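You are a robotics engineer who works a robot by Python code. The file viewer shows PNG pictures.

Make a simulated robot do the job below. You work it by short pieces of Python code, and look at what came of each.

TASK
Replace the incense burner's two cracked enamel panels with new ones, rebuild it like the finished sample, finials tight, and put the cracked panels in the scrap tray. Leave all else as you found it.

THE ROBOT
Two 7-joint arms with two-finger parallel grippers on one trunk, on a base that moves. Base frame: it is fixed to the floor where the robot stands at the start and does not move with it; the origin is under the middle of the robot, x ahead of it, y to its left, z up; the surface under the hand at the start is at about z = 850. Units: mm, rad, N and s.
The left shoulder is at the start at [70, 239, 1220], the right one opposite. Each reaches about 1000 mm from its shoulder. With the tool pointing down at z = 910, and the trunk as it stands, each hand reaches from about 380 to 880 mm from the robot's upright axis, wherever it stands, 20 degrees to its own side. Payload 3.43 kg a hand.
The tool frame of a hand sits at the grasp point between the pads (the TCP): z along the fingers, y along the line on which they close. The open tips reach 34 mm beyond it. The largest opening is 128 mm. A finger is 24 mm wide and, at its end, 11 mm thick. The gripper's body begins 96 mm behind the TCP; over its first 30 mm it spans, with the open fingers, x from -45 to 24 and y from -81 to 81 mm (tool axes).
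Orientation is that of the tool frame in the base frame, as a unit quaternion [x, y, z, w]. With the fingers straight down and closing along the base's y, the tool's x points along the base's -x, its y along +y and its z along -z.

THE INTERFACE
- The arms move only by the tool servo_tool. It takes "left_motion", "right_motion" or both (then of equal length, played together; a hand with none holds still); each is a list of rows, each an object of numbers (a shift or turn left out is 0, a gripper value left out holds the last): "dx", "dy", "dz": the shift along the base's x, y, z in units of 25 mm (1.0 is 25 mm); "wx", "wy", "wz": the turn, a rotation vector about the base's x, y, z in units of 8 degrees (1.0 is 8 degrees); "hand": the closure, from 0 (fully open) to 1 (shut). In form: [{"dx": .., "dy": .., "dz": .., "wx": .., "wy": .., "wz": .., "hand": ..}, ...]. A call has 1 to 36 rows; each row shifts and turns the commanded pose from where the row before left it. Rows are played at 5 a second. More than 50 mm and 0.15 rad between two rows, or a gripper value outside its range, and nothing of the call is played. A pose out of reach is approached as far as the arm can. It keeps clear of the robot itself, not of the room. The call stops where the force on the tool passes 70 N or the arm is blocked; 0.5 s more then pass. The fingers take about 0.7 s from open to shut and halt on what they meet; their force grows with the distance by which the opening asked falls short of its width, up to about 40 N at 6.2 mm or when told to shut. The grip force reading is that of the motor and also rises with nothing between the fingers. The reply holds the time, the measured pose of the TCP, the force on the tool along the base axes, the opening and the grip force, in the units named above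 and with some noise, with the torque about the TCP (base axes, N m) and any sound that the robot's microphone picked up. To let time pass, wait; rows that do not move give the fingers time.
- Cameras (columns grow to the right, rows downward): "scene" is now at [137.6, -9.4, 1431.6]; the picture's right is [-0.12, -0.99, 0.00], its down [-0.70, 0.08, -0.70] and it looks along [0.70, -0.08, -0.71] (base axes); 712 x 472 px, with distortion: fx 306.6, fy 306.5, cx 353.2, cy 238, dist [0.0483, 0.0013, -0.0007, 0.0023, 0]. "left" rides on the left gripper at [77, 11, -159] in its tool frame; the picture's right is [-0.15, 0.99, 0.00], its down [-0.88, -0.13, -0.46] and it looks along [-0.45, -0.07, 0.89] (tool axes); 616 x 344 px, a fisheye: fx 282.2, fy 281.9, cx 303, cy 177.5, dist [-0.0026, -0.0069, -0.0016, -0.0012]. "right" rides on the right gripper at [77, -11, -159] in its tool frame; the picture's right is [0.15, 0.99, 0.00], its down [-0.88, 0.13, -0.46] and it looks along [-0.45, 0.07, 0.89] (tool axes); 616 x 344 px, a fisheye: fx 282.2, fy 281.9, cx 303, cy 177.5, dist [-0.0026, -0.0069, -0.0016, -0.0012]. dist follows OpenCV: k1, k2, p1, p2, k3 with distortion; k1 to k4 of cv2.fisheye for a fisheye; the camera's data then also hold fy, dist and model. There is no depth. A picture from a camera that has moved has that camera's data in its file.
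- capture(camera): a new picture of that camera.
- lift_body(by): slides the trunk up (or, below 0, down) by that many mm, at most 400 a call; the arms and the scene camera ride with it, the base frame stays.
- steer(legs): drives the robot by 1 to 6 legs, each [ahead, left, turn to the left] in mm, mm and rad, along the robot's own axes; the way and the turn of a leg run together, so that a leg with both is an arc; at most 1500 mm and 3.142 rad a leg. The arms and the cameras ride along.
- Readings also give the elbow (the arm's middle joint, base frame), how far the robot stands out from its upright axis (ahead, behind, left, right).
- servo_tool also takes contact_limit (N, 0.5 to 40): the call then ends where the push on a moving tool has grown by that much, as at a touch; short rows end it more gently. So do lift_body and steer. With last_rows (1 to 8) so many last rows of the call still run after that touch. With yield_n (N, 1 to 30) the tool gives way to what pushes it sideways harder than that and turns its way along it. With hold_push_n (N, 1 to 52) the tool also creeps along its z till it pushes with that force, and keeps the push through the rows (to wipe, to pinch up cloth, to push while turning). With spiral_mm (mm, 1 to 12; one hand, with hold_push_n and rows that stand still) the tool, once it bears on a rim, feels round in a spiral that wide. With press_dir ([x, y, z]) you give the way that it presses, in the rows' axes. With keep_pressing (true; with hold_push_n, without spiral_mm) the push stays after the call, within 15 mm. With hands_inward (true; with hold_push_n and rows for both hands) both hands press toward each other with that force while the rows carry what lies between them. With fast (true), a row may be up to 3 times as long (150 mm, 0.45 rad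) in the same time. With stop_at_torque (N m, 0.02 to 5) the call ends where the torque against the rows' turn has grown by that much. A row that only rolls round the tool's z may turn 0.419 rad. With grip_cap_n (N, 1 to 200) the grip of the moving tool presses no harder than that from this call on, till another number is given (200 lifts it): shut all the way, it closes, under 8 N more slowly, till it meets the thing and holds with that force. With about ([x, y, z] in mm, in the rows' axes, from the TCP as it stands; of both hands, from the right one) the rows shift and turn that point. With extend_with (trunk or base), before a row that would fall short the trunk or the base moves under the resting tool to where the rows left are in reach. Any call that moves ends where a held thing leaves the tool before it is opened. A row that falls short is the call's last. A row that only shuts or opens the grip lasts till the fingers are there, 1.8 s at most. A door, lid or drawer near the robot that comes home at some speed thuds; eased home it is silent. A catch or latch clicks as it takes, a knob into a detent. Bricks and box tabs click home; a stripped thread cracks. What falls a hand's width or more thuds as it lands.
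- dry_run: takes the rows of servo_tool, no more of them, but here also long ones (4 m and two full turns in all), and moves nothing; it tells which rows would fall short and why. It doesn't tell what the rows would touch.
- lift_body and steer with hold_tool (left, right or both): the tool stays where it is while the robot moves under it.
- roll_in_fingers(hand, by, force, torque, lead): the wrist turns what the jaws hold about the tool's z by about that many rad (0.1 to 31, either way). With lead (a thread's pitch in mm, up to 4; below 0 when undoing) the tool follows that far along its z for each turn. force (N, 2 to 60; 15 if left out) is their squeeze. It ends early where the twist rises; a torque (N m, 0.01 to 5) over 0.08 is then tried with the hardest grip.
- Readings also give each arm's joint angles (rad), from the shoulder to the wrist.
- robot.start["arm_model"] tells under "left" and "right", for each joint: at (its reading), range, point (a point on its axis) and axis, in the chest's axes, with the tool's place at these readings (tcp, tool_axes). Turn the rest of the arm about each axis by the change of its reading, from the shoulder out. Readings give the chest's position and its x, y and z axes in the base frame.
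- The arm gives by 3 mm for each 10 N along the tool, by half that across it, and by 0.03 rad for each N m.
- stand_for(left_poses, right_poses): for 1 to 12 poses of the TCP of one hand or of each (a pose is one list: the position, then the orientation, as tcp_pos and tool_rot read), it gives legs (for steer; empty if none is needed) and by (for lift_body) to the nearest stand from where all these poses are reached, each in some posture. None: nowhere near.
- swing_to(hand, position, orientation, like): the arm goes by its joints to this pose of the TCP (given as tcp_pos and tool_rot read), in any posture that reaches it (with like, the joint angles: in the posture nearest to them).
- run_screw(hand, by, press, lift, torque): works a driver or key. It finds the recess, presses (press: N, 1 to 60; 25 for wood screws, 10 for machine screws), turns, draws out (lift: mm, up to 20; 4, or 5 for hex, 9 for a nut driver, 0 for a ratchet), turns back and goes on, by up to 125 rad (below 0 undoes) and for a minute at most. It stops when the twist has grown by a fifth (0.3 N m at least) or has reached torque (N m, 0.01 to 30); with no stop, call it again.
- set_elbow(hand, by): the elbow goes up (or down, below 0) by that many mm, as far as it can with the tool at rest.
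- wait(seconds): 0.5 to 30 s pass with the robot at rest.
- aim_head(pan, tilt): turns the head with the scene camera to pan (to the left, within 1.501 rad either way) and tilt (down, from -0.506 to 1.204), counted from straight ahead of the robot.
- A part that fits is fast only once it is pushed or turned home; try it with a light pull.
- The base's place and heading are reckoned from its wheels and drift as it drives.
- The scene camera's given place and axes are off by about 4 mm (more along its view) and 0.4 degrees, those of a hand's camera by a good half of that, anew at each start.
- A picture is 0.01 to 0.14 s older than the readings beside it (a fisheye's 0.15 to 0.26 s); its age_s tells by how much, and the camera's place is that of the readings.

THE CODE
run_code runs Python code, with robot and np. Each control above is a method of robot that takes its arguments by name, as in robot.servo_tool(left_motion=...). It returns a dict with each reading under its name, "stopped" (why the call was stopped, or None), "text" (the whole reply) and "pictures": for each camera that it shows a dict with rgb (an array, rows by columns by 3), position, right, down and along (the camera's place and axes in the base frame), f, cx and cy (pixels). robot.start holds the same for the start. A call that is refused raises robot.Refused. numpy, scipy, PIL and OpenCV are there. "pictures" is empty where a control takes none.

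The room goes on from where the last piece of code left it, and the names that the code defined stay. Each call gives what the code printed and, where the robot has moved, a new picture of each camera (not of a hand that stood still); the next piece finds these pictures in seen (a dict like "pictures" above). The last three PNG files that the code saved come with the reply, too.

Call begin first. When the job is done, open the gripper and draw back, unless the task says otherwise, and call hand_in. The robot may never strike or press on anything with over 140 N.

Request:
begin()

```text
The code runs in /workdir/runs/start0.
t: 0.0
left_tcp_pos: [556.6, 230.0, 1169.8]
left_tool_rot: [-0.001, 1.0, 0.0, -0.001]
left_contact_force: [-1.1, -0.9, 0.3]
left_wrist_torque: [0.01, 0.05, 0.0]
left_finger_gap: 128.1
left_gripper_force: 0.1
left_joint angles: [1.658, 0.721, -1.159, 1.852, -1.365, 1.998, -1.951]
left_elbow: [408.1, 500.4, 1262.0]
right_tcp_pos: [486.5, -189.8, 1110.6]
right_tool_rot: [0.0, 1.0, 0.0, 0.0]
right_contact_force: [0.5, -0.1, -0.3]
right_wrist_torque: [-0.01, 0.0, 0.0]
right_finger_gap: 128.0
right_gripper_force: 0.0
right_joint angles: [1.525, 0.707, -1.115, 2.135, -1.367, 1.946, -1.682]
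right_elbow: [414.4, -495.3, 1219.6]
trunk travel left (down, up): [-700.0, 240.0]
robot x, y, heading: [0.8, 1.3, 0.001]
stands out: [609.0, 299.0, 582.0, 576.0]
chest position: [5.5, 0.9, 1219.3]
chest axes: [[1.0, 0.0, -0.0042], [0.0, 1.0, -0.0001], [0.0042, 0.0001, 1.0]]
head pan, tilt: [-0.117, 0.784]
at 0 s; pictures: scene, right, left
```

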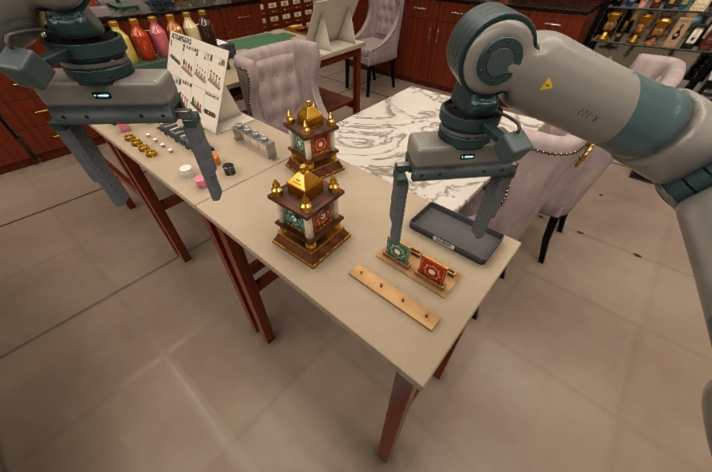

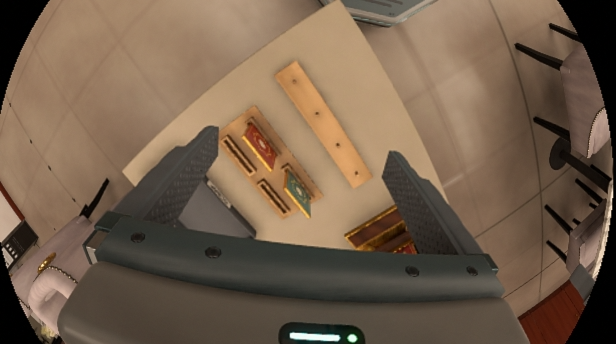

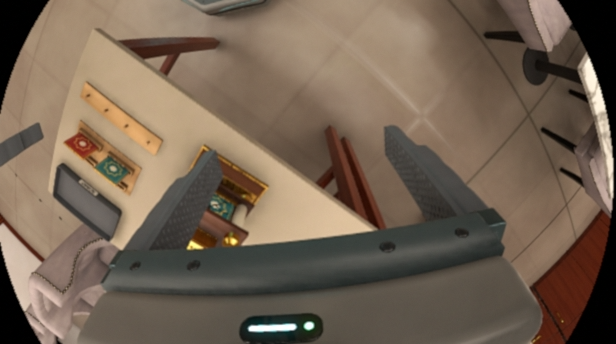

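```python
import numpy as np, cv2, json
from PIL import Image
from scipy.spatial.transform import Rotation as R
s=robot.start
print(s.keys())
for k,v in s['pictures'].items():
    print(k,{a:(b if a!='rgb' else b.shape) for a,b in v.items()})
print(s['arm_model'])
def crop(p,x0,y0,x1,y1,sc=4,name='c.png',grid=False):
    im=p['rgb'] if isinstance(p,dict) else p
    a=cv2.resize(np.ascontiguousarray(im[y0:y1,x0:x1]),None,fx=sc,fy=sc,interpolation=cv2.INTER_CUBIC)
    if grid:
        st=grid if grid is not True else 10
        for x in range((x0//st+1)*st,x1,st):
            X=int((x-x0+.5)*sc); cv2.line(a,(X,0),(X,6),(0,255,255),1); cv2.putText(a,str(x),(X-10,16),0,0.35,(0,255,255),1)
        for y in range((y0//st+1)*st,y1,st):
            Y=int((y-y0+.5)*sc); cv2.line(a,(0,Y),(6,Y),(0,255,255),1); cv2.putText(a,str(y),(8,Y+4),0,0.35,(0,255,255),1)
    Image.fromarray(a).save(name)
crop(s['pictures']['scene'],250,90,380,280,6,'a.png')
crop(s['pictures']['scene'],330,190,530,350,5,'b.png')
crop(s['pictures']['scene'],90,20,290,210,5,'c.png')
```

```text
dict_keys(['stopped', 'text', 't', 'left_tcp_pos', 'left_tool_rot', 'left_contact_force', 'left_wrist_torque', 'left_finger_gap', 'left_gripper_force', 'left_joint angles', 'left_elbow', 'right_tcp_pos', 'right_tool_rot', 'right_contact_force', 'right_wrist_torque', 'right_finger_gap', 'right_gripper_force', 'right_joint angles', 'right_elbow', 'trunk travel left (down, up)', 'robot x, y, heading', 'stands out', 'chest position', 'chest axes', 'head pan, tilt', 'pictures', 'arm_model'])
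scene {'position': array([ 137.6,   -9.4, 1431.6]), 'right': array([-1.161e-01, -9.932e-01,  6.000e-04]), 'down': array([-0.7045,  0.082 , -0.705 ]), 'along': array([ 0.7002, -0.0823, -0.7092]), 'f': 306.6, 'cx': 353.2, 'cy': 238.0, 'fy': 306.5, 'dist': array([ 0.0483,  0.0013, -0.0007,  0.0023,  0.    ]), 'model': 'radial', 'age_s': 0.129, 'rgb': (472, 712, 3)}
right {'position': array([ 410.2, -202. , 1270.6]), 'right': array([-1.466e-01,  9.892e-01, -5.000e-04]), 'down': array([0.8817, 0.1309, 0.4535]), 'along': array([ 0.4486,  0.0661, -0.8912]), 'f': 282.2, 'cx': 303.0, 'cy': 177.5, 'fy': 281.9, 'dist': array([-0.0026, -0.0069, -0.0016, -0.0012]), 'model': 'fisheye', 'age_s': 0.199, 'rgb': (344, 616, 3)}
left {'position': array([ 482.2,  241.7, 1329.5]), 'right': array([ 1.459e-01,  9.893e-01, -1.000e-04]), 'down': array([ 0.8814, -0.1299,  0.4541]), 'along': array([ 0.4492, -0.0663, -0.891 ]), 'f': 282.2, 'cx': 303.0, 'cy': 177.5, 'fy': 281.9, 'dist': array([-0.0026, -0.0069, -0.0016, -0.0012]), 'model': 'fisheye', 'age_s': 0.208, 'rgb': (344, 616, 3)}
{'left': {'at': [1.65789, 0.72082, -1.15838, 1.85214, -1.3652, 1.99893, -1.95128], 'range': [[-1.15192, 2.96706], [-0.40143, 2.56563], [-2.56563, 2.56563], [0.03491, 2.51327], [-2.86234, 2.86234], [-2.00713, 2.00713], [-3.00197, 3.00197]], 'point': [[64.9, 163.2, 0.6], [64.9, 239.3, 0.7], [161.1, 324.2, 9.5], [403.9, 499.6, 44.8], [468.6, 423.1, 96.1], [545.4, 229.8, 191.6], [545.8, 229.8, 136.6]], 'axis': [[0.0, -1.0, -0.0001], [-0.0912, -0.0001, 0.9958], [-0.7482, -0.66, -0.0685], [0.347, -0.3011, -0.8882], [-0.3357, 0.8445, -0.4174], [0.9281, 0.3722, 0.0066], [-0.0071, -0.0001, 1.0]], 'slides': [False, False, False, False, False, False, False], 'tcp': [547.1, 229.8, -44.4], 'tool_axes': [[-1.0, -0.0009, -0.0071],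 [-0.0009, 1.0, 0.0001], [0.0071, 0.0001, -1.0]]}, 'right': {'at': [1.52612, 0.70686, -1.11561, 2.13541, -1.36572, 1.94657, -1.68232], 'range': [[-1.15192, 2.96706], [-0.40143, 2.56563], [-2.56563, 2.56563], [0.03491, 2.51327], [-2.86234, 2.86234], [-2.00713, 2.00713], [-3.00197, 3.00197]], 'point': [[64.9, -163.4, 0.6], [64.9, -239.5, 0.6], [162.6, -323.0, -3.3], [410.0, -495.5, 1.0], [452.3, -401.9, 47.0], [475.4, -190.3, 131.2], [475.8, -190.3, 76.2]], 'axis': [[0.0, -1.0, -0.0001], [-0.0405, 0.0001, -0.9992], [0.7598, -0.6495, -0.0308], [-0.2489, -0.3344, 0.909], [0.101, 0.9244, 0.3677], [-0.9938, 0.1114, -0.0072], [0.0072, 0.0, -1.0]], 'slides': [False, False, False, False, False, False, False], 'tcp': [477.1, -190.3, -104.8], 'tool_axes': [[-1.0, 0.0, -0.0072], [0.0, 1.0, 0.0], [0.0072, 0.0, -1.0]]}}
at 0 s; pictures: a.png, b.png, c.png
```

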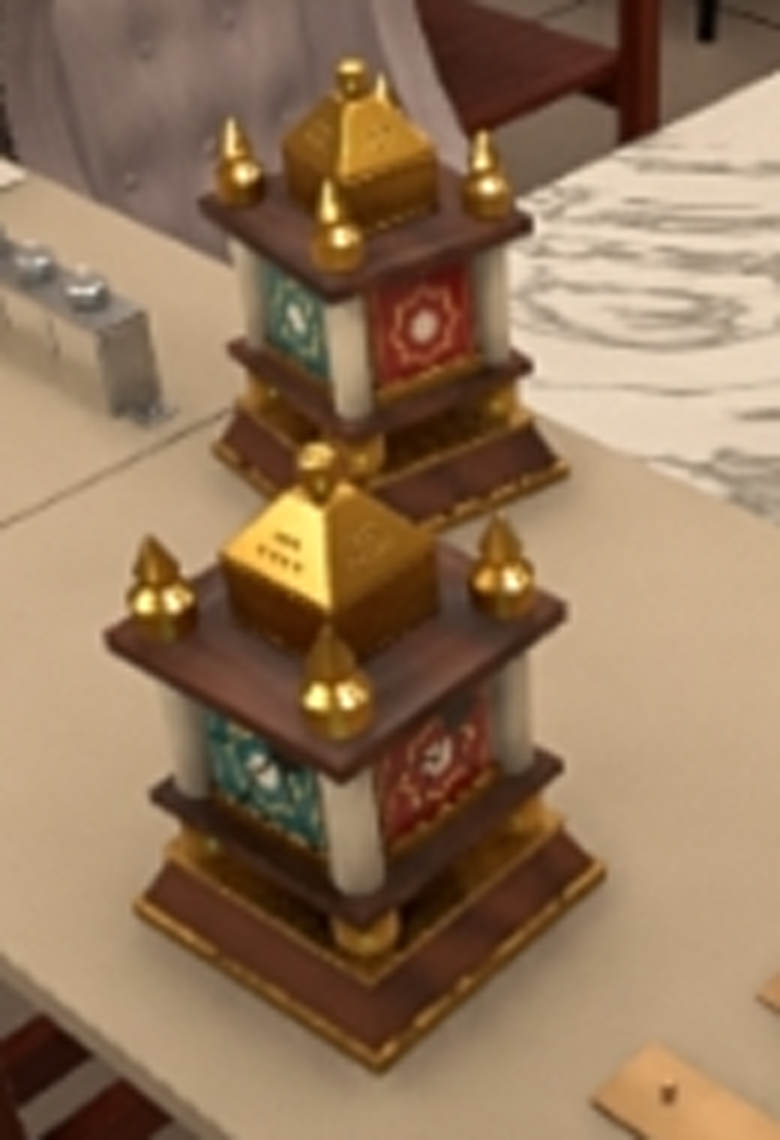

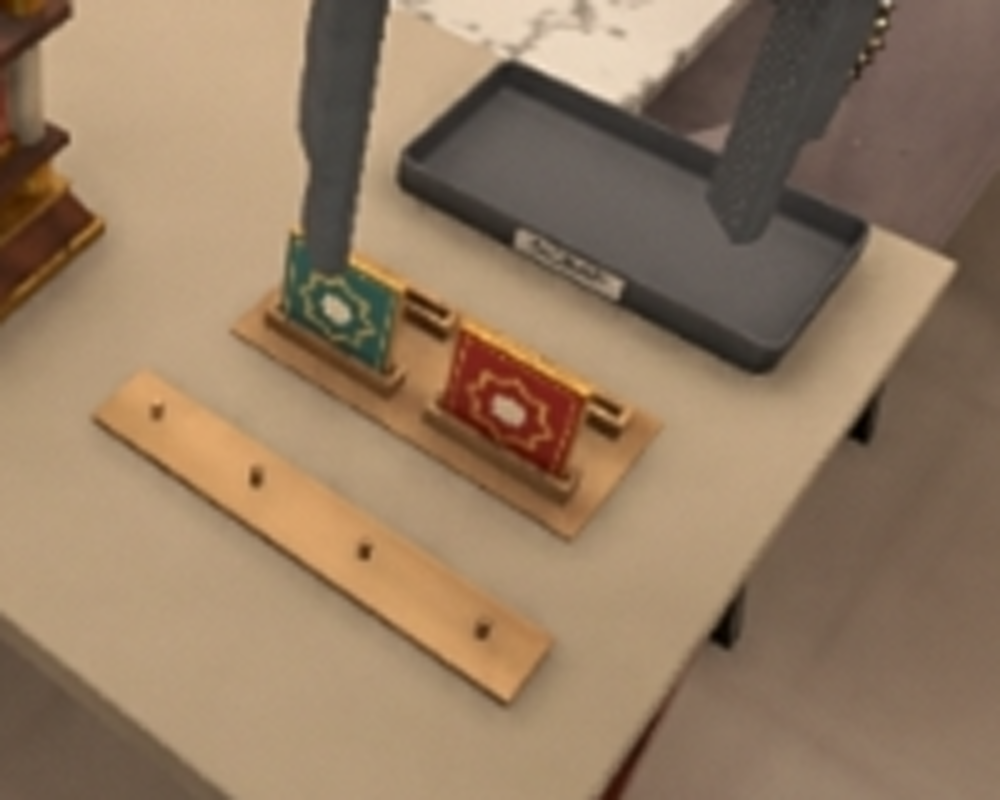

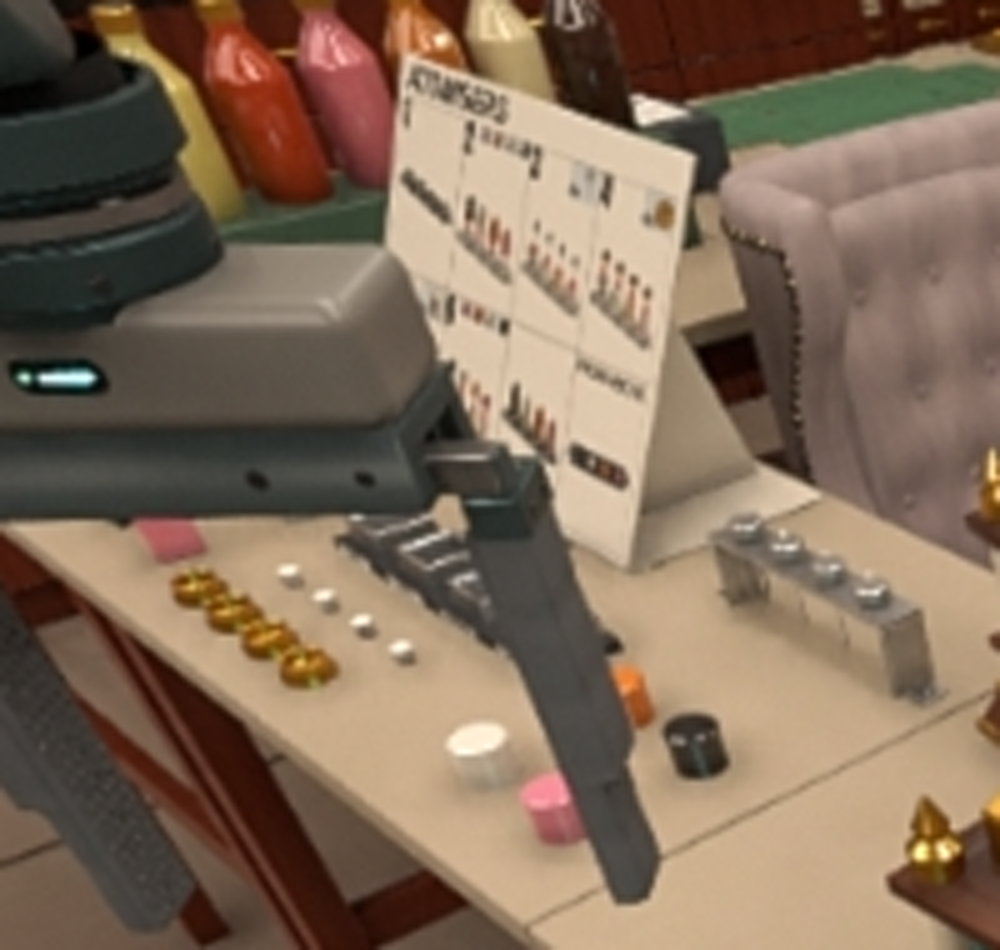

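```python
def camR(p): 
    M=np.array([p['right'],p['down'],p['along']],float)
    u,_,vt=np.linalg.svd(M); return u@vt
def Kof(p): return np.array([[p['f'],0,p['cx']],[0,p.get('fy',p['f']),p['cy']],[0,0,1.]])
def ray(p,u,v):
    pt=np.array([[[u,v]]],float)
    if p['model']=='fisheye':
        x=(u-p['cx'])/p['f']; y=(v-p['cy'])/p['fy']; td=np.hypot(x,y); k=p['dist']; t=td
        for i in range(20): t=td/(1+k[0]*t**2+k[1]*t**4+k[2]*t**6+k[3]*t**8)
        d=np.array([np.sin(t)*x/max(td,1e-9),np.sin(t)*y/max(td,1e-9),np.cos(t)])
    else:
        n=cv2.undistortPoints(pt,Kof(p),np.array(p['dist']))[0,0]; d=np.array([n[0],n[1],1])
    d=camR(p).T@d
    return d/np.linalg.norm(d)
def proj(p,X):
    X=np.atleast_2d(np.array(X,float)); c=(X-p['position'])@camR(p).T
    if p['model']=='fisheye':
        r=np.hypot(c[:,0],c[:,1]); t=np.arctan2(r,c[:,2]); k=p['dist']
        td=t*(1+k[0]*t**2+k[1]*t**4+k[2]*t**6+k[3]*t**8)
        return np.stack([p['f']*td*c[:,0]/np.maximum(r,1e-9)+p['cx'],p['fy']*td*c[:,1]/np.maximum(r,1e-9)+p['cy']],1)
    o,_=cv2.projectPoints(c,np.zeros(3),np.zeros(3),Kof(p),np.array(p['dist'])); return o[:,0]
def onz(p,u,v,z):
    d=ray(p,u,v); return p['position']+d*(z-p['position'][2])/d[2]
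def tri(obs):
    A=np.zeros((3,3));b=np.zeros(3)
    for p,u,v in obs:
        d=ray(p,u,v);M=np.eye(3)-np.outer(d,d);A+=M;b+=M@p['position']
    X=np.linalg.solve(A,b)
    return X,[np.round(proj(p,X)[0]-[u,v],1).tolist() for p,u,v in obs]
np.set_printoptions(precision=1,suppress=True)
S=s['pictures']['scene'];Rr=s['pictures']['right'];L=s['pictures']['left']
for n,(u,v) in dict(tc=(420,388),tc2=(521,242),tl=(193,208),b1=(313.5,268),b2=(272.5,241),b3=(351,235),pg1=(361,273),pg4=(426,317),tray1=(483,264),tray2=(410,226),r1=(444,298),r2=(376,256),s1=(345,168),s2=(285,166)).items():
    print(n,onz(S,u,v,850))
print(tri([(S,420,388),(Rr,340,0),(L,97,28)]))
print(tri([(S,426.3,316),(Rr,295,80),(L,90,96)]))
print(tri([(S,361,272),(Rr,356.5,173),(L,147,140)]))
```

```text
tc [ 323.3 -151.   850. ]
tc2 [ 646.7 -507.8  850. ]
tl [888.7 374.7 850. ]
b1 [620.6  31.2 850. ]
b2 [725.3 136.4 850. ]
b3 [723.8 -72.3 850. ]
pg1 [591.9 -81.7 850. ]
pg4 [ 459.5 -202.5  850. ]
tray1 [ 586.1 -381.1  850. ]
tray2 [ 740.2 -238.9  850. ]
r1 [ 501.3 -255.6  850. ]
r2 [ 641.4 -126.6  850. ]
s1 [1053.1  -88.2  850. ]
s2 [1088.9  117.5  850. ]
(array([ 331.2, -158.2,  831.3]), [[1.1, -1.2], [0.1, 0.6], [0.8, -1.4]])
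(array([ 466.3, -206.7,  846.2]), [[0.4, -1.1], [-0.5, 1.1], [0.6, -1.9]])
(array([594.8, -84.1, 854.9]), [[0.9, -1.3], [0.7, -1.8], [0.9, 0.0]])
at 0 s; pictures: none, as the robot has not moved
```

```python
st=dict(s)
R0=R.from_quat([0,1,0,0])
def upd(r):
    global st
    for k,v in r.items():
        if k not in('pictures',): st[k]=v
    return r
def pos(h): return np.array(st[h+'_tcp_pos'],float)
def rot(h): return R.from_quat(st[h+'_tool_rot'])
def ori(yaw,tilt=0,roll=0):
    # yaw deg about z; tilt>0: fingers point forward (away from camera side)
    return R.from_euler('z',yaw,degrees=True)*R.from_euler('y',-tilt,degrees=True)*R.from_euler('x',roll,degrees=True)*R0
def mkrows(dp,dr,n,hand=None):
    rows=[]
    for i in range(n):
        r=dict(dx=float(dp[0]/n/25),dy=float(dp[1]/n/25),dz=float(dp[2]/n/25),wx=float(np.degrees(dr[0])/n/8),wy=float(np.degrees(dr[1])/n/8),wz=float(np.degrees(dr[2])/n/8))
        if hand is not None: r['hand']=float(hand)
        rows.append(r)
    return rows
def plan(h,p=None,o=None,step=30,astep=0.12,hand=None):
    dp=np.zeros(3) if p is None else np.array(p,float)-pos(h)
    dr=np.zeros(3) if o is None else (o*rot(h).inv()).as_rotvec()
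    n=int(max(1,np.ceil(np.linalg.norm(dp)/step),np.ceil(np.linalg.norm(dr)/astep)))
    return mkrows(dp,dr,n,hand)
def show(h,r=None):
    r=r or st
    e=(rot(h)*R0.inv()).as_euler('ZYX',degrees=True)
    print(h,'p',pos(h),'ypr',e,'F',np.array(st[h+'_contact_force']),'T',st[h+'_wrist_torque'],'gap',st[h+'_finger_gap'],'gf',st[h+'_gripper_force'],'stop',st.get('stopped'),'t',st['t'])
def servo(h,rows,**kw):
    r=None
    for i in range(0,len(rows),36):
        r=upd(robot.servo_tool(**{h+'_motion':rows[i:i+36]},**kw))
        if r['stopped']: print('STOPPED',r['stopped']); break
        for l in r['text'].split('\n'):
            if 'sound' in l.lower() or 'short' in l.lower(): print('  >>',l)
    return r
def goto(h,p=None,o=None,step=30,astep=0.12,hand=None,quiet=False,**kw):
    r=servo(h,plan(h,p,o,step,astep,hand),**kw)
    if not quiet: show(h)
    return r
def dry(h,p,o):
    r=robot.dry_run(**{h+'_motion':plan(h,p,o,100,0.3)}); print(r['text'])
def cap(c):
    r=robot.capture(camera=c); return r['pictures'][c]
for z in (1040,1060,1080,1100): print(z,onz(S,302.5,166.5,z))
dry('right',[640,60,1220],ori(-45))
dry('right',[725,30,1250],ori(45))
dry('right',[725,30,1050],ori(45))
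```

```text
1040 [ 771.6   35.5 1040. ]
1060 [ 739.2   33.2 1060. ]
1080 [ 706.8   30.9 1080. ]
1100 [ 674.4   28.6 1100. ]
every row is in reach
right hand would fall short: row 4 (row 4: joint 7 at its end (1 is at the shoulder); short by 25.0 mm and 0.052 rad; another posture of the arm reaches the last pose; with extend_with the robot looks for a place from which the rows are in reach)
every row is in reach
at 0 s; pictures: scene
```

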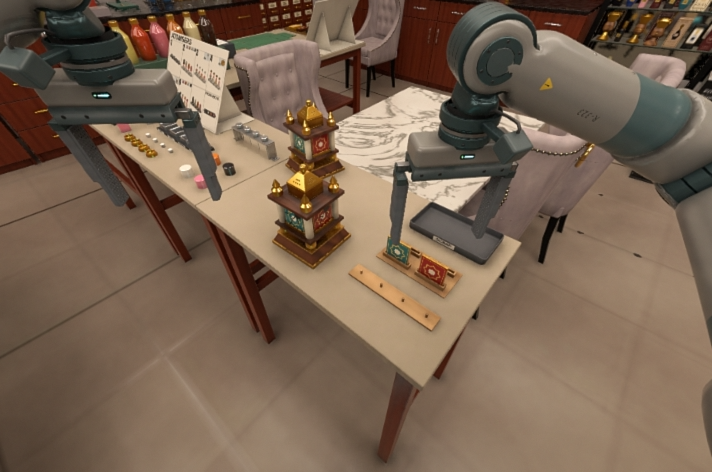

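```python
r=upd(robot.lift_body(by=100)); show('right'); show('left')
goto('left',[520,400,1230],ori(0))
r=goto('right',[640,-60,1210],ori(0))
r=goto('right',[740,30,1190],ori(0))
print(r['text'])
V={}
V['a']=cap('right')
crop(V['a'],150,20,470,260,4,'a.png')
```

```text
right p [ 487.1 -189.7 1208.3] ypr [0.  0.1 0. ] F [ 0.6  0.6 -0.2] T [0.02, -0.02, -0.01] gap 128.0 gf 0.0 stop None t 2.0
left p [ 556.3  230.7 1268.6] ypr [0.1 0.2 0. ] F [-0.6  0.1  0.4] T [-0.01, 0.01, -0.02] gap 128.1 gf 0.1 stop None t 2.0
left p [ 518.5  400.3 1232.8] ypr [0.  0.1 0. ] F [0.4 0.2 0. ] T [-0.01, 0.0, 0.0] gap 128.1 gf 0.1 stop None t 4.7
right p [ 637.9  -55.8 1212.7] ypr [ 0.   0.  -0.1] F [ 0.2  1.1 -0.7] T [0.02, 0.03, 0.0] gap 128.0 gf 0.1 stop None t 7.5
right p [ 740.6   25.9 1190.7] ypr [0.  0.1 0.2] F [ 0.7  0.8 -0.4] T [-0.04, -0.01, -0.02] gap 128.0 gf 0.0 stop None t 9.4
t: 9.4
left_tcp_pos: [518.4, 400.0, 1233.2]
left_tool_rot: [0.0, 1.0, 0.0, -0.001]
left_contact_force: [0.5, 0.5, -0.3]
left_wrist_torque: [-0.02, 0.02, 0.02]
left_finger_gap: 128.1
left_gripper_force: 0.1
left_joint angles: [1.812, 1.134, -1.443, 1.929, -1.351, 1.854, -2.309]
left_elbow: [274.7, 612.9, 1370.9]
right_tcp_pos: [740.6, 25.9, 1190.7]
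right_tool_rot: [0.0, 1.0, 0.002, -0.001]
right_contact_force: [0.7, 0.8, -0.4]
right_wrist_torque: [-0.04, -0.01, -0.02]
right_finger_gap: 128.0
right_gripper_force: 0.0
right_joint angles: [1.705, 0.003, -1.485, 0.862, -1.524, 1.717, -2.274]
right_elbow: [493.8, -210.2, 1374.4]
right joints allow a turn about the tool's z of: [5.236, -0.698]
trunk travel left (down, up): [-800.0, 140.0]
robot x, y, heading: [0.8, 1.3, 0.001]
stands out: [795.0, 299.0, 693.0, 299.0]
chest position: [5.7, 1.2, 1316.5]
chest axes: [[1.0, -0.0001, -0.0043], [0.0001, 1.0, -0.0015], [0.0043, 0.0015, 1.0]]
head pan, tilt: [-0.117, 0.784]
at 9 s; pictures: scene, right, left, a.png
```

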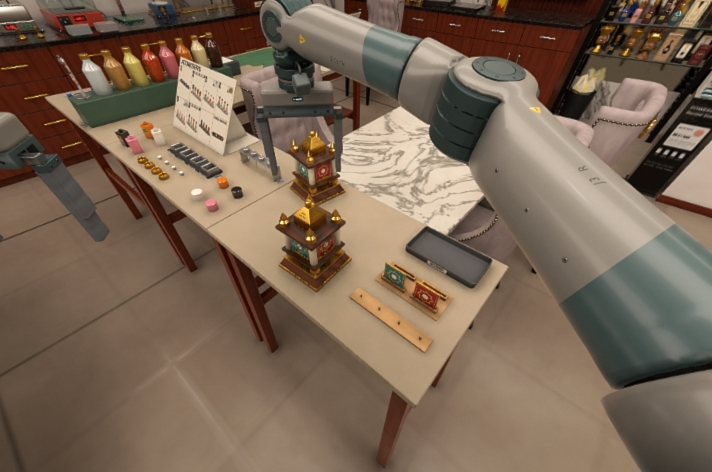

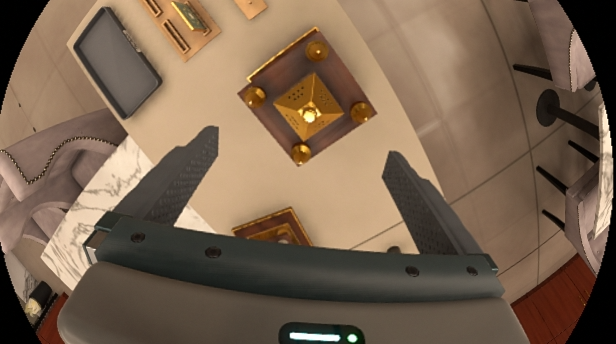

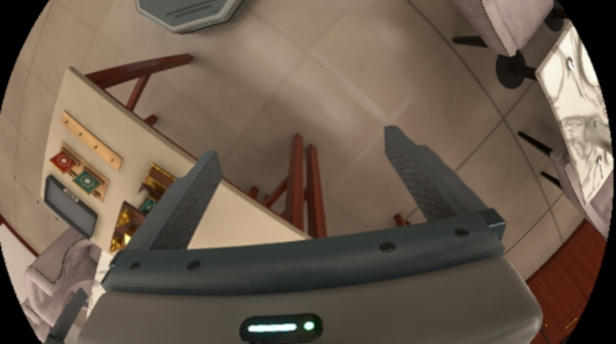

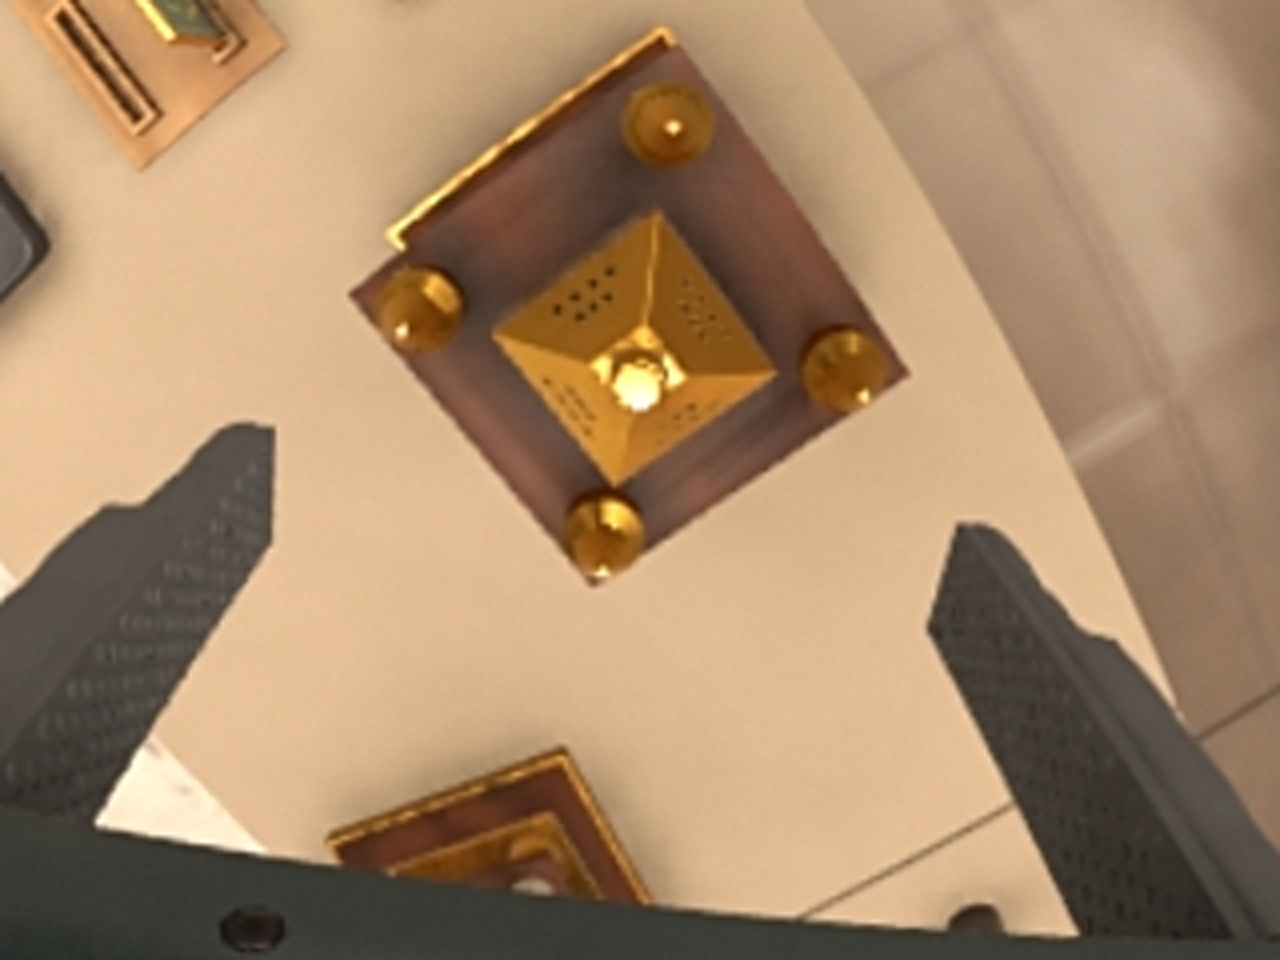

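```python
goto('right',[500,-220,1240],ori(0))
goto('left',[500,280,1240],ori(0))
r=upd(robot.steer(legs=[[0,330,0],[0,0,-0.803]])); print(r['text'])
r=upd(robot.aim_head(pan=0,tilt=0.95))
```

```text
right p [ 497.1 -220.7 1239.8] ypr [ 0.1 -0.2 -0.2] F [-0.2  0.  -0.3] T [-0.03, 0.0, 0.02] gap 128.0 gf 0.1 stop None t 12.4
left p [ 502.   280.1 1241.3] ypr [ 0.1 -0.3 -0. ] F [0.4 0.  0.8] T [0.02, 0.0, -0.01] gap 128.1 gf 0.1 stop None t 14.1
t: 18.5
left_tcp_pos: [554.9, 175.4, 1240.3]
left_tool_rot: [0.373, 0.928, -0.002, 0.002]
left_contact_force: [-0.2, -0.8, -0.1]
left_wrist_torque: [0.03, 0.03, 0.02]
left_finger_gap: 128.1
left_gripper_force: 0.1
left_joint angles: [1.826, 0.941, -1.433, 2.061, -1.278, 1.794, -1.976]
left_elbow: [634.1, 495.0, 1391.1]
right_tcp_pos: [205.5, -181.9, 1240.3]
right_tool_rot: [0.373, 0.928, -0.002, 0.001]
right_contact_force: [-0.9, 0.3, -0.6]
right_wrist_torque: [-0.01, 0.05, -0.04]
right_finger_gap: 128.0
right_gripper_force: 0.0
right_joint angles: [1.822, 0.817, -1.426, 2.08, -1.264, 1.766, -1.834]
right_elbow: [-94.8, -321.7, 1401.2]
trunk travel left (down, up): [-799.0, 141.0]
robot x, y, heading: [0.3, 318.0, -0.765]
stands out: [552.0, 299.0, 641.0, 602.0]
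chest position: [3.6, 318.3, 1319.2]
chest axes: [[0.721, -0.693, -0.0038], [0.693, 0.721, -0.0007], [0.0032, -0.0021, 1.0]]
head pan, tilt: [-0.117, 0.784]
at 20 s; pictures: scene, right, left
```

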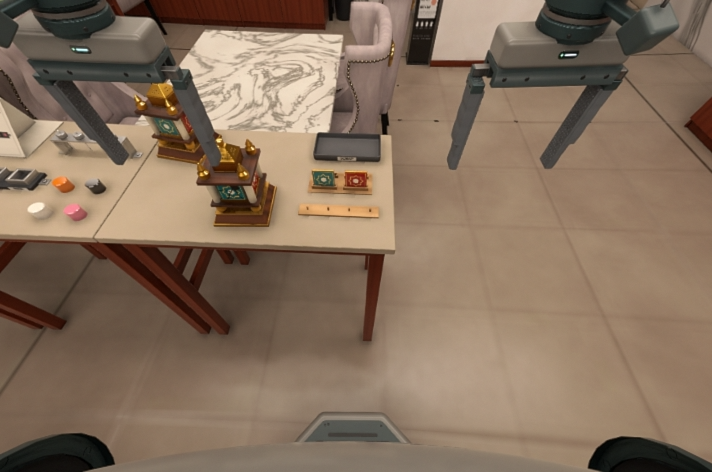

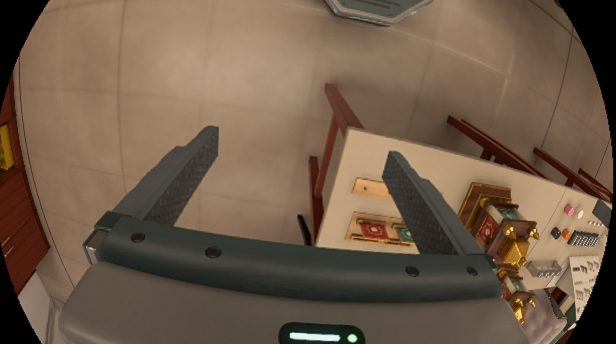

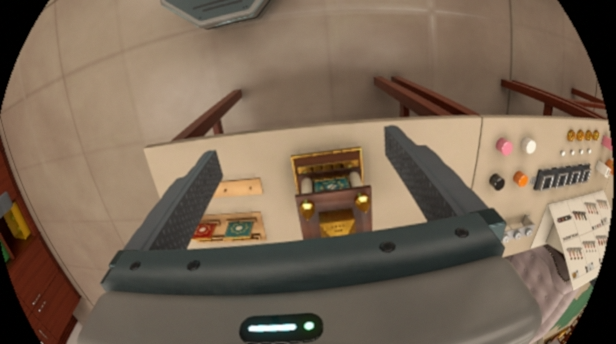

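```python
r=upd(robot.steer(legs=[[0,270,-0.03],[150,0,0]])); print(r['text'])
r=upd(robot.aim_head(pan=-0.1,tilt=0.9))
```

```text
t: 23.1
left_tcp_pos: [836.9, 238.8, 1239.8]
left_tool_rot: [0.386, 0.922, -0.001, 0.0]
left_contact_force: [0.0, 0.5, 0.3]
left_wrist_torque: [0.04, 0.0, -0.02]
left_finger_gap: 128.1
left_gripper_force: 0.1
left_joint angles: [1.824, 0.941, -1.433, 2.061, -1.278, 1.792, -1.977]
left_elbow: [927.4, 562.3, 1393.7]
right_tcp_pos: [478.5, -108.0, 1238.9]
right_tool_rot: [0.386, 0.922, -0.001, 0.0]
right_contact_force: [0.5, 0.0, -0.6]
right_wrist_torque: [0.02, 0.02, 0.01]
right_finger_gap: 128.0
right_gripper_force: 0.0
right_joint angles: [1.822, 0.815, -1.428, 2.079, -1.264, 1.766, -1.836]
right_elbow: [173.2, -237.8, 1402.6]
trunk travel left (down, up): [-799.0, 141.0]
robot x, y, heading: [289.0, 401.9, -0.793]
stands out: [555.0, 299.0, 640.0, 602.0]
chest position: [289.3, 399.1, 1318.3]
chest axes: [[0.7015, -0.7126, -0.0051], [0.7126, 0.7015, -0.0002], [0.0038, -0.0035, 1.0]]
head pan, tilt: [-0.002, 0.951]
at 24 s; pictures: scene, right, left
```

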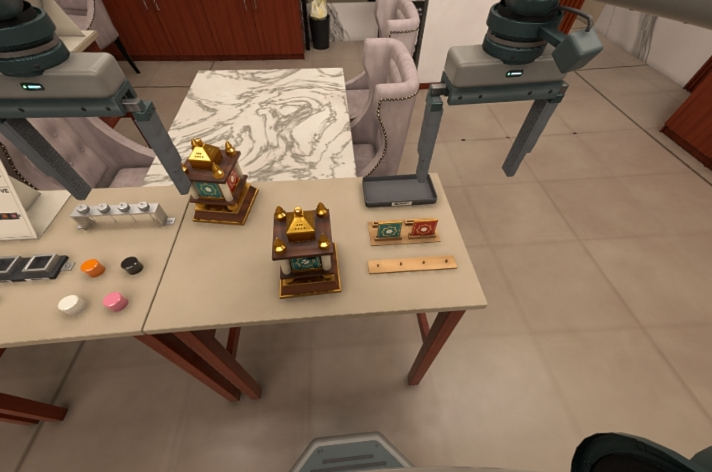

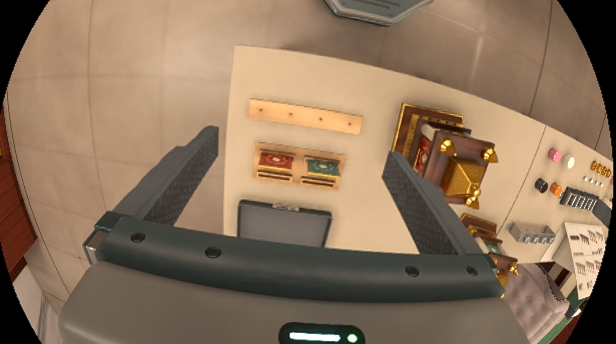

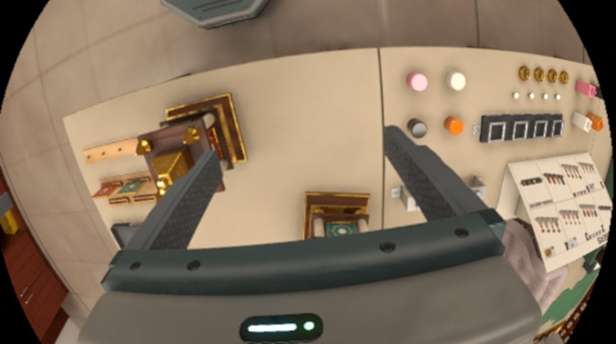

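```python
O=np.array([289.,402.,0]); RW=R.from_euler('z',-45,degrees=True)
def b2w(p): return RW.inv().apply(np.array(p,float)-O)
def w2b(p): return RW.apply(np.array(p,float))+O
def pos(h): return b2w(st[h+'_tcp_pos'])
def rot(h): return RW.inv()*R.from_quat(st[h+'_tool_rot'])
def frc(h): return RW.inv().apply(st[h+'_contact_force'])
def trq(h): return RW.inv().apply(st[h+'_wrist_torque'])
def mkrows(dp,dr,n,hand=None):
    dp=RW.apply(np.array(dp,float)); dr=RW.apply(np.array(dr,float))
    rows=[]
    for i in range(n):
        r=dict(dx=float(dp[0]/n/25),dy=float(dp[1]/n/25),dz=float(dp[2]/n/25),wx=float(np.degrees(dr[0])/n/8),wy=float(np.degrees(dr[1])/n/8),wz=float(np.degrees(dr[2])/n/8))
        if hand is not None: r['hand']=float(hand)
        rows.append(r)
    return rows
def still(n,hand=None): return mkrows([0,0,0],[0,0,0],n,hand)
def show(h):
    e=(rot(h)*R0.inv()).as_euler('ZYX',degrees=True)
    print(h,'p',pos(h),'ypr',e,'F',frc(h),'T',np.round(trq(h),2).tolist(),'gap',st[h+'_finger_gap'],'gf',st[h+'_gripper_force'],'stop',st.get('stopped'),'t',st['t'])
KN=set(s.keys())
def extra(r):
    for l in r['text'].split('\n'):
        k=l.split(':')[0]
        if k not in KN and 'joints allow' not in l and l.strip(): print('  >>',l)
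def servo(h,rows,**kw):
    r=None
    for i in range(0,len(rows),36):
        r=upd(robot.servo_tool(**{h+'_motion':rows[i:i+36]},**kw)); extra(r)
        if r['stopped']: print('STOPPED',r['stopped']); break
    return r
def goto(h,p=None,o=None,step=30,astep=0.12,hand=None,quiet=False,fine=0,**kw):
    r=servo(h,plan(h,p,o,step,astep,hand)+still(2),**kw)
    for i in range(fine):
        if r['stopped']: break
        ep=0 if p is None else np.linalg.norm(np.array(p)-pos(h))
        eo=0 if o is None else (o*rot(h).inv()).magnitude()
        if ep<0.35 and eo<0.003: break
        r=servo(h,plan(h,p,o,step,astep)+still(2),**kw)
    if not quiet: show(h)
    return r
def rel(h,d,step=30,hand=None,quiet=False,dr=(0,0,0),settle=2,**kw):
    n=int(max(1,np.ceil(np.linalg.norm(d)/step),np.ceil(np.linalg.norm(dr)/0.12)))
    r=servo(h,mkrows(d,dr,n,hand)+still(settle),**kw)
    if not quiet: show(h)
    return r
def gap2h(g): return float(np.clip(1-g/128,0,1))
def grip(h,g,n=3,**kw):
    r=servo(h,still(n,gap2h(g)),**kw); show(h); return r
def wpic(p):
    q=dict(p); q['position']=b2w(p['position'])
    for k in('right','down','along'): q[k]=RW.inv().apply(p[k])
    return q
def cap(c):
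    r=robot.capture(camera=c); upd(r); q=wpic(r['pictures'][c])
    if c!='scene': q['tp']=pos(c); q['tr']=rot(c)
    return q
V={}
V['s0']=cap('scene'); V['r0']=cap('right'); V['l0']=cap('left')
print(tri([(V['s0'],298,212),(V['r0'],474,192),(V['l0'],161,183)]))
show('right');show('left')
for n,(u,v) in dict(b1=(279,298),b2=(342,292),pg1=(377,266),pg4=(446,263),t1=(365,208),t2=(439,203),tc=(487,305)).items(): print(n,onz(V['s0'],u,v,845))
```

```text
(array([ 568.8,   53.4, 1065.5]), [[1.3, -2.8], [0.6, -2.4], [1.9, -1.3]])
right p [ 491.2 -226.3 1238.9] ypr [-0.4 -0.2 -0.1] F [-0.6  0.3  0.2] T [-0.01, -0.01, -0.03] gap 128.0 gf 0.0 stop None t 24.2
left p [ 500.1  273.4 1240.8] ypr [-0.4 -0.3 -0.1] F [ 0.6 -0.7  0.6] T [0.01, -0.04, 0.0] gap 128.1 gf 0.1 stop None t 24.2
b1 [490.1 132.1 845. ]
b2 [489.9 -21.1 845. ]
pg1 [ 555.9 -118.5  845. ]
pg4 [ 546.5 -299.4  845. ]
t1 [ 766.3 -114.3  845. ]
t2 [ 762.8 -341.9  845. ]
tc [ 421.  -359.8  845. ]
at 24 s; pictures: none, as the robot has not moved
```

```python
goto('left',[480,400,1240],ori(0))
goto('right',[540,0,1220],ori(0))
goto('right',[610,54,1135],ori(0)); V['r1']=cap('right')
crop(V['r1'],170,20,470,245,4,'a.png')
goto('right',[480,54,1140],ori(0,10)); V['r2']=cap('right')
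crop(V['r2'],170,20,470,245,4,'b.png')
goto('right',[430,54,1080],ori(0,30)); V['r3']=cap('right')
crop(V['r3'],170,20,470,245,4,'c.png')
```

```text
>> left_mean force: [-0.01, 0.57, 0.23]
  >> right_mean force: [-0.09, 0.1, -0.09]
left p [ 483.   401.3 1237. ] ypr [-0.   0.1  0.1] F [-0.3 -0.7  1.1] T [0.04, 0.03, 0.0] gap 128.1 gf 0.1 stop None t 26.0
  >> left_mean force: [0.2, 0.02, -0.08]
  >> right_mean force: [0.45, 0.12, -0.24]
right p [ 540.7   -0.4 1219.4] ypr [-0.   0.1 -0.1] F [-0.1 -0.3 -0.3] T [-0.01, -0.02, 0.03] gap 128.0 gf 0.0 stop None t 28.3
  >> left_mean force: [-0.15, 0.24, 0.11]
  >> right_mean force: [0.6, -0.43, -0.16]
right p [ 606.6   57.1 1137.6] ypr [-0.  0.  0.] F [-0.4  0.6  0. ] T [0.0, 0.0, 0.01] gap 128.0 gf 0.1 stop None t 30.0
  >> left_mean force: [0.45, -0.21, -0.05]
  >> right_mean force: [-0.52, 0.23, -0.01]
right p [ 481.8   53.7 1137.8] ypr [ 0.1 -9.9 -0.2] F [ 0.5 -0.4  0. ] T [-0.04, -0.01, -0.01] gap 128.0 gf 0.0 stop None t 31.6
  >> left_mean force: [-0.28, 0.03, -0.15]
  >> right_mean force: [-0.12, -0.22, -0.07]
right p [ 429.6   50.7 1079.6] ypr [  0.2 -30.4   0.2] F [-0.7  0.4  0.7] T [-0.01, 0.02, 0.02] gap 128.0 gf 0.1 stop None t 33.0
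at 33 s; pictures: scene, right, left, a.png, b.png, c.png
```

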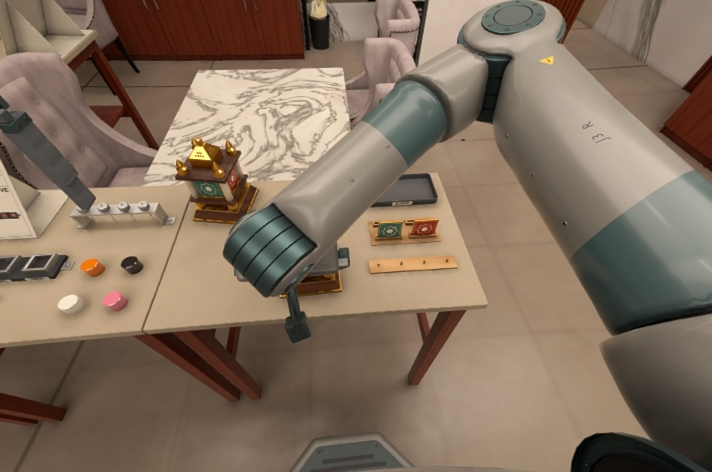

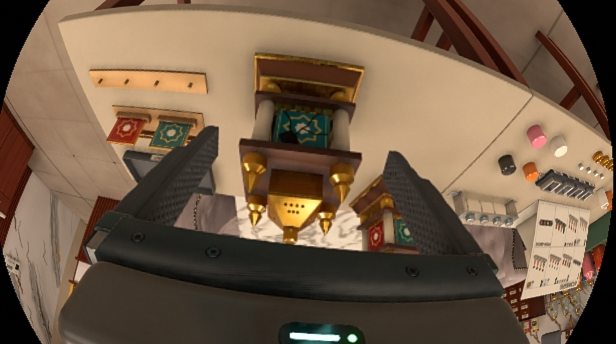

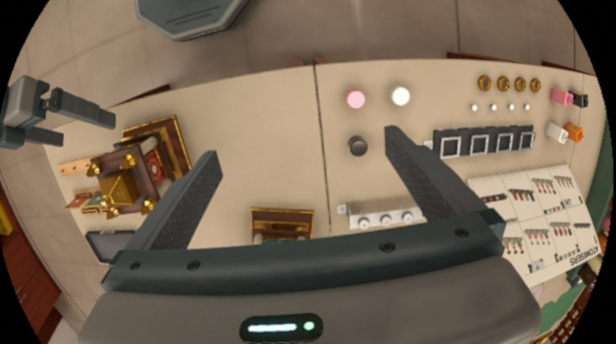

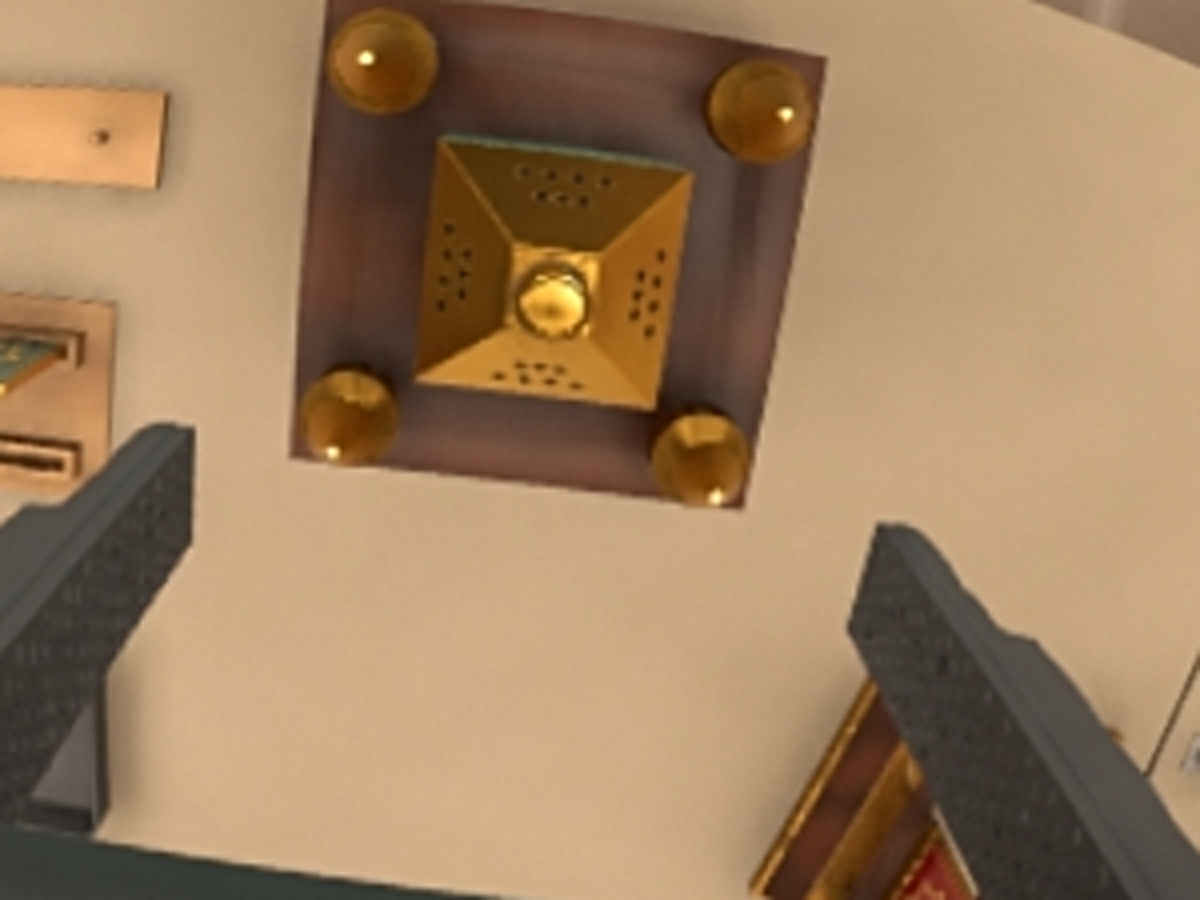

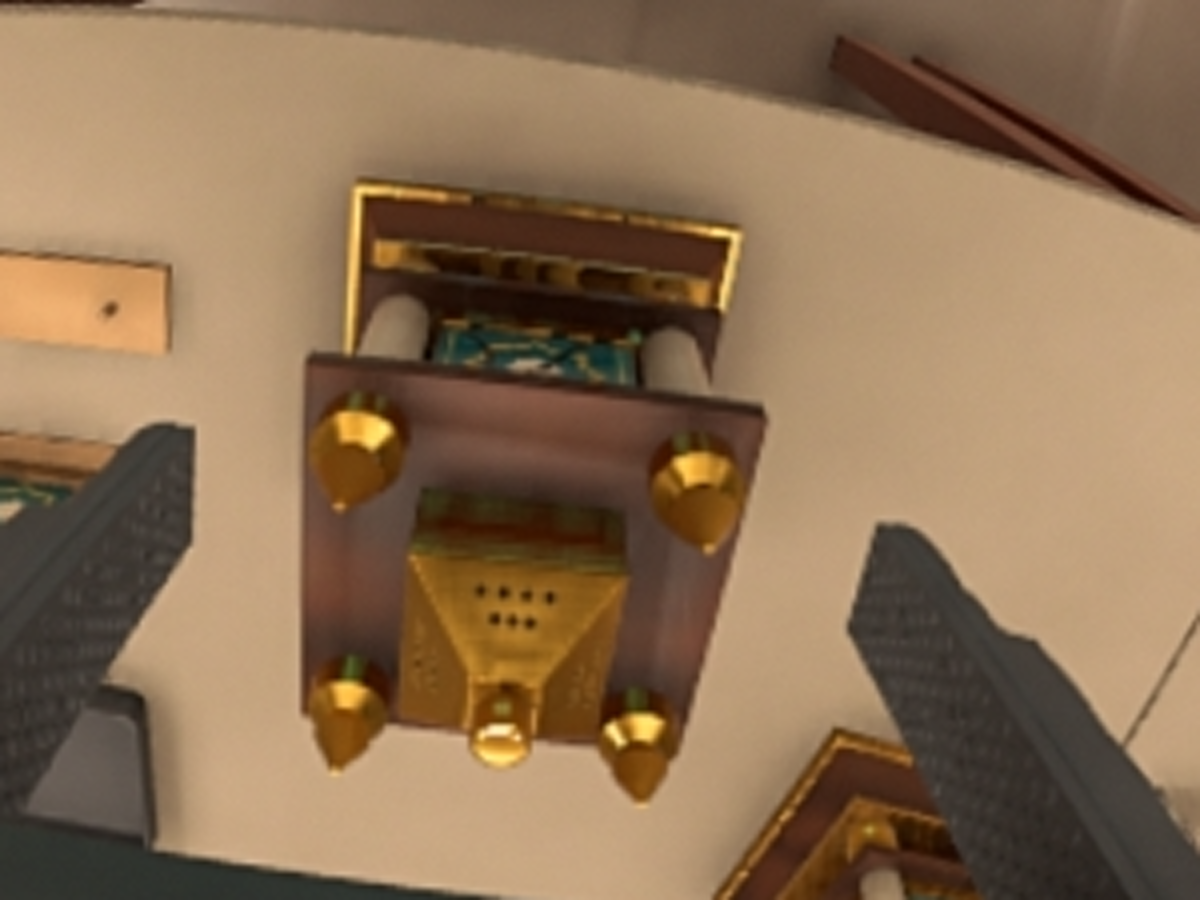

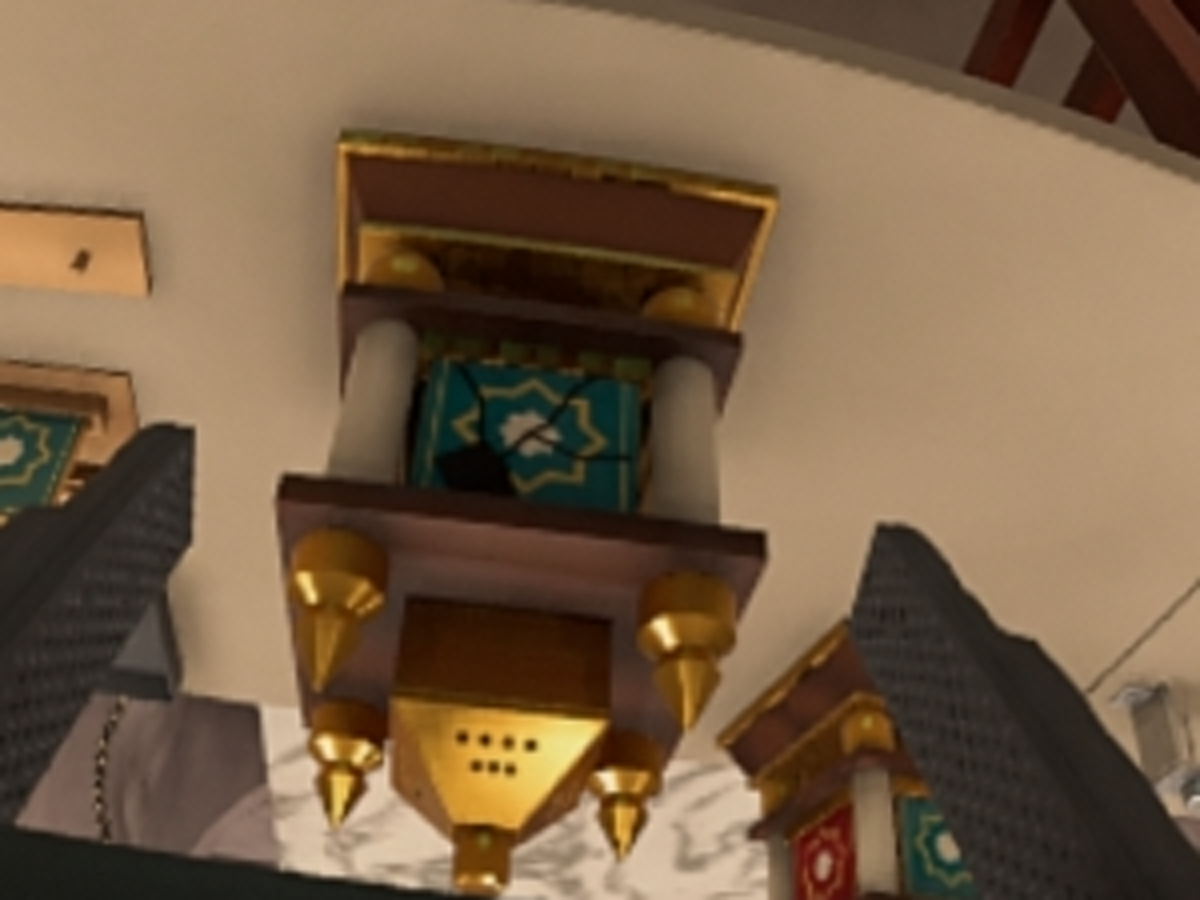

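```python
KN|={'left_mean force','right_mean force'}
upd(robot.wait(seconds=1)); show('right')
V['r3']=cap('right')
goto('right',[440,0,1160],ori(0,10))
goto('right',[540,-90,1110],ori(60,20),fine=1); upd(robot.wait(seconds=0.5)); show('right'); V['r4']=cap('right')
crop(V['r4'],170,20,470,245,4,'a.png')
print(st['right_joint angles'])
goto('right',[560,0,1170],ori(0,0))
goto('left',[430,480,1240],ori(0))
goto('right',[569,150,1135],ori(-90,15),fine=1); upd(robot.wait(seconds=0.5)); show('right'); V['r5']=cap('right')
crop(V['r5'],170,20,470,245,4,'b.png')
print(st['right_joint angles'])
```

```text
right p [ 430.1   53.7 1079.2] ypr [  0.2 -30.2   0.2] F [-0.8 -0.2  0.8] T [-0.01, -0.01, 0.01] gap 128.0 gf 0.0 stop None t 34.0
right p [ 440.9   -0.6 1159.6] ypr [  0.1 -10.   -0.1] F [ 0.1 -0.3 -0.3] T [0.0, -0.03, 0.01] gap 128.0 gf 0.1 stop None t 35.6
right p [ 538.5  -89.  1109.7] ypr [ 60.1 -19.6   0.4] F [0.4 0.1 0.6] T [-0.0, 0.01, 0.0] gap 128.0 gf 0.0 stop None t 38.8
right p [ 538.3  -89.  1109.7] ypr [ 60.1 -19.6   0.4] F [0.1 0.  0. ] T [-0.01, 0.01, -0.01] gap 128.0 gf 0.0 stop None t 39.3
[1.627, 0.679, -1.592, 2.114, -1.653, 1.237, -2.745]
right p [ 559.9    0.7 1169.1] ypr [-0.2 -0.3 -0.1] F [ 0.  -0.1 -0.4] T [0.02, -0.01, 0.02] gap 128.0 gf 0.1 stop None t 42.1
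left p [ 428.4  480.2 1242. ] ypr [-0.  -0.3 -0. ] F [ 0.8  0.9 -0.1] T [-0.01, 0.01, 0.0] gap 128.1 gf 0.0 stop None t 43.6
right p [ 567.7  151.3 1134.7] ypr [-90.  -14.9   0.3] F [ 0.5 -0.1 -0.1] T [-0.04, 0.05, 0.02] gap 128.0 gf 0.1 stop None t 47.7
right p [ 567.7  151.3 1134.6] ypr [-90.  -14.9   0.3] F [0. 0. 0.] T [-0.03, -0.0, 0.01] gap 128.0 gf 0.1 stop None t 48.2
[1.799, -0.237, -1.778, 1.187, -1.321, 1.67, -0.199]
at 48 s; pictures: scene, right, left, a.png, b.png
```

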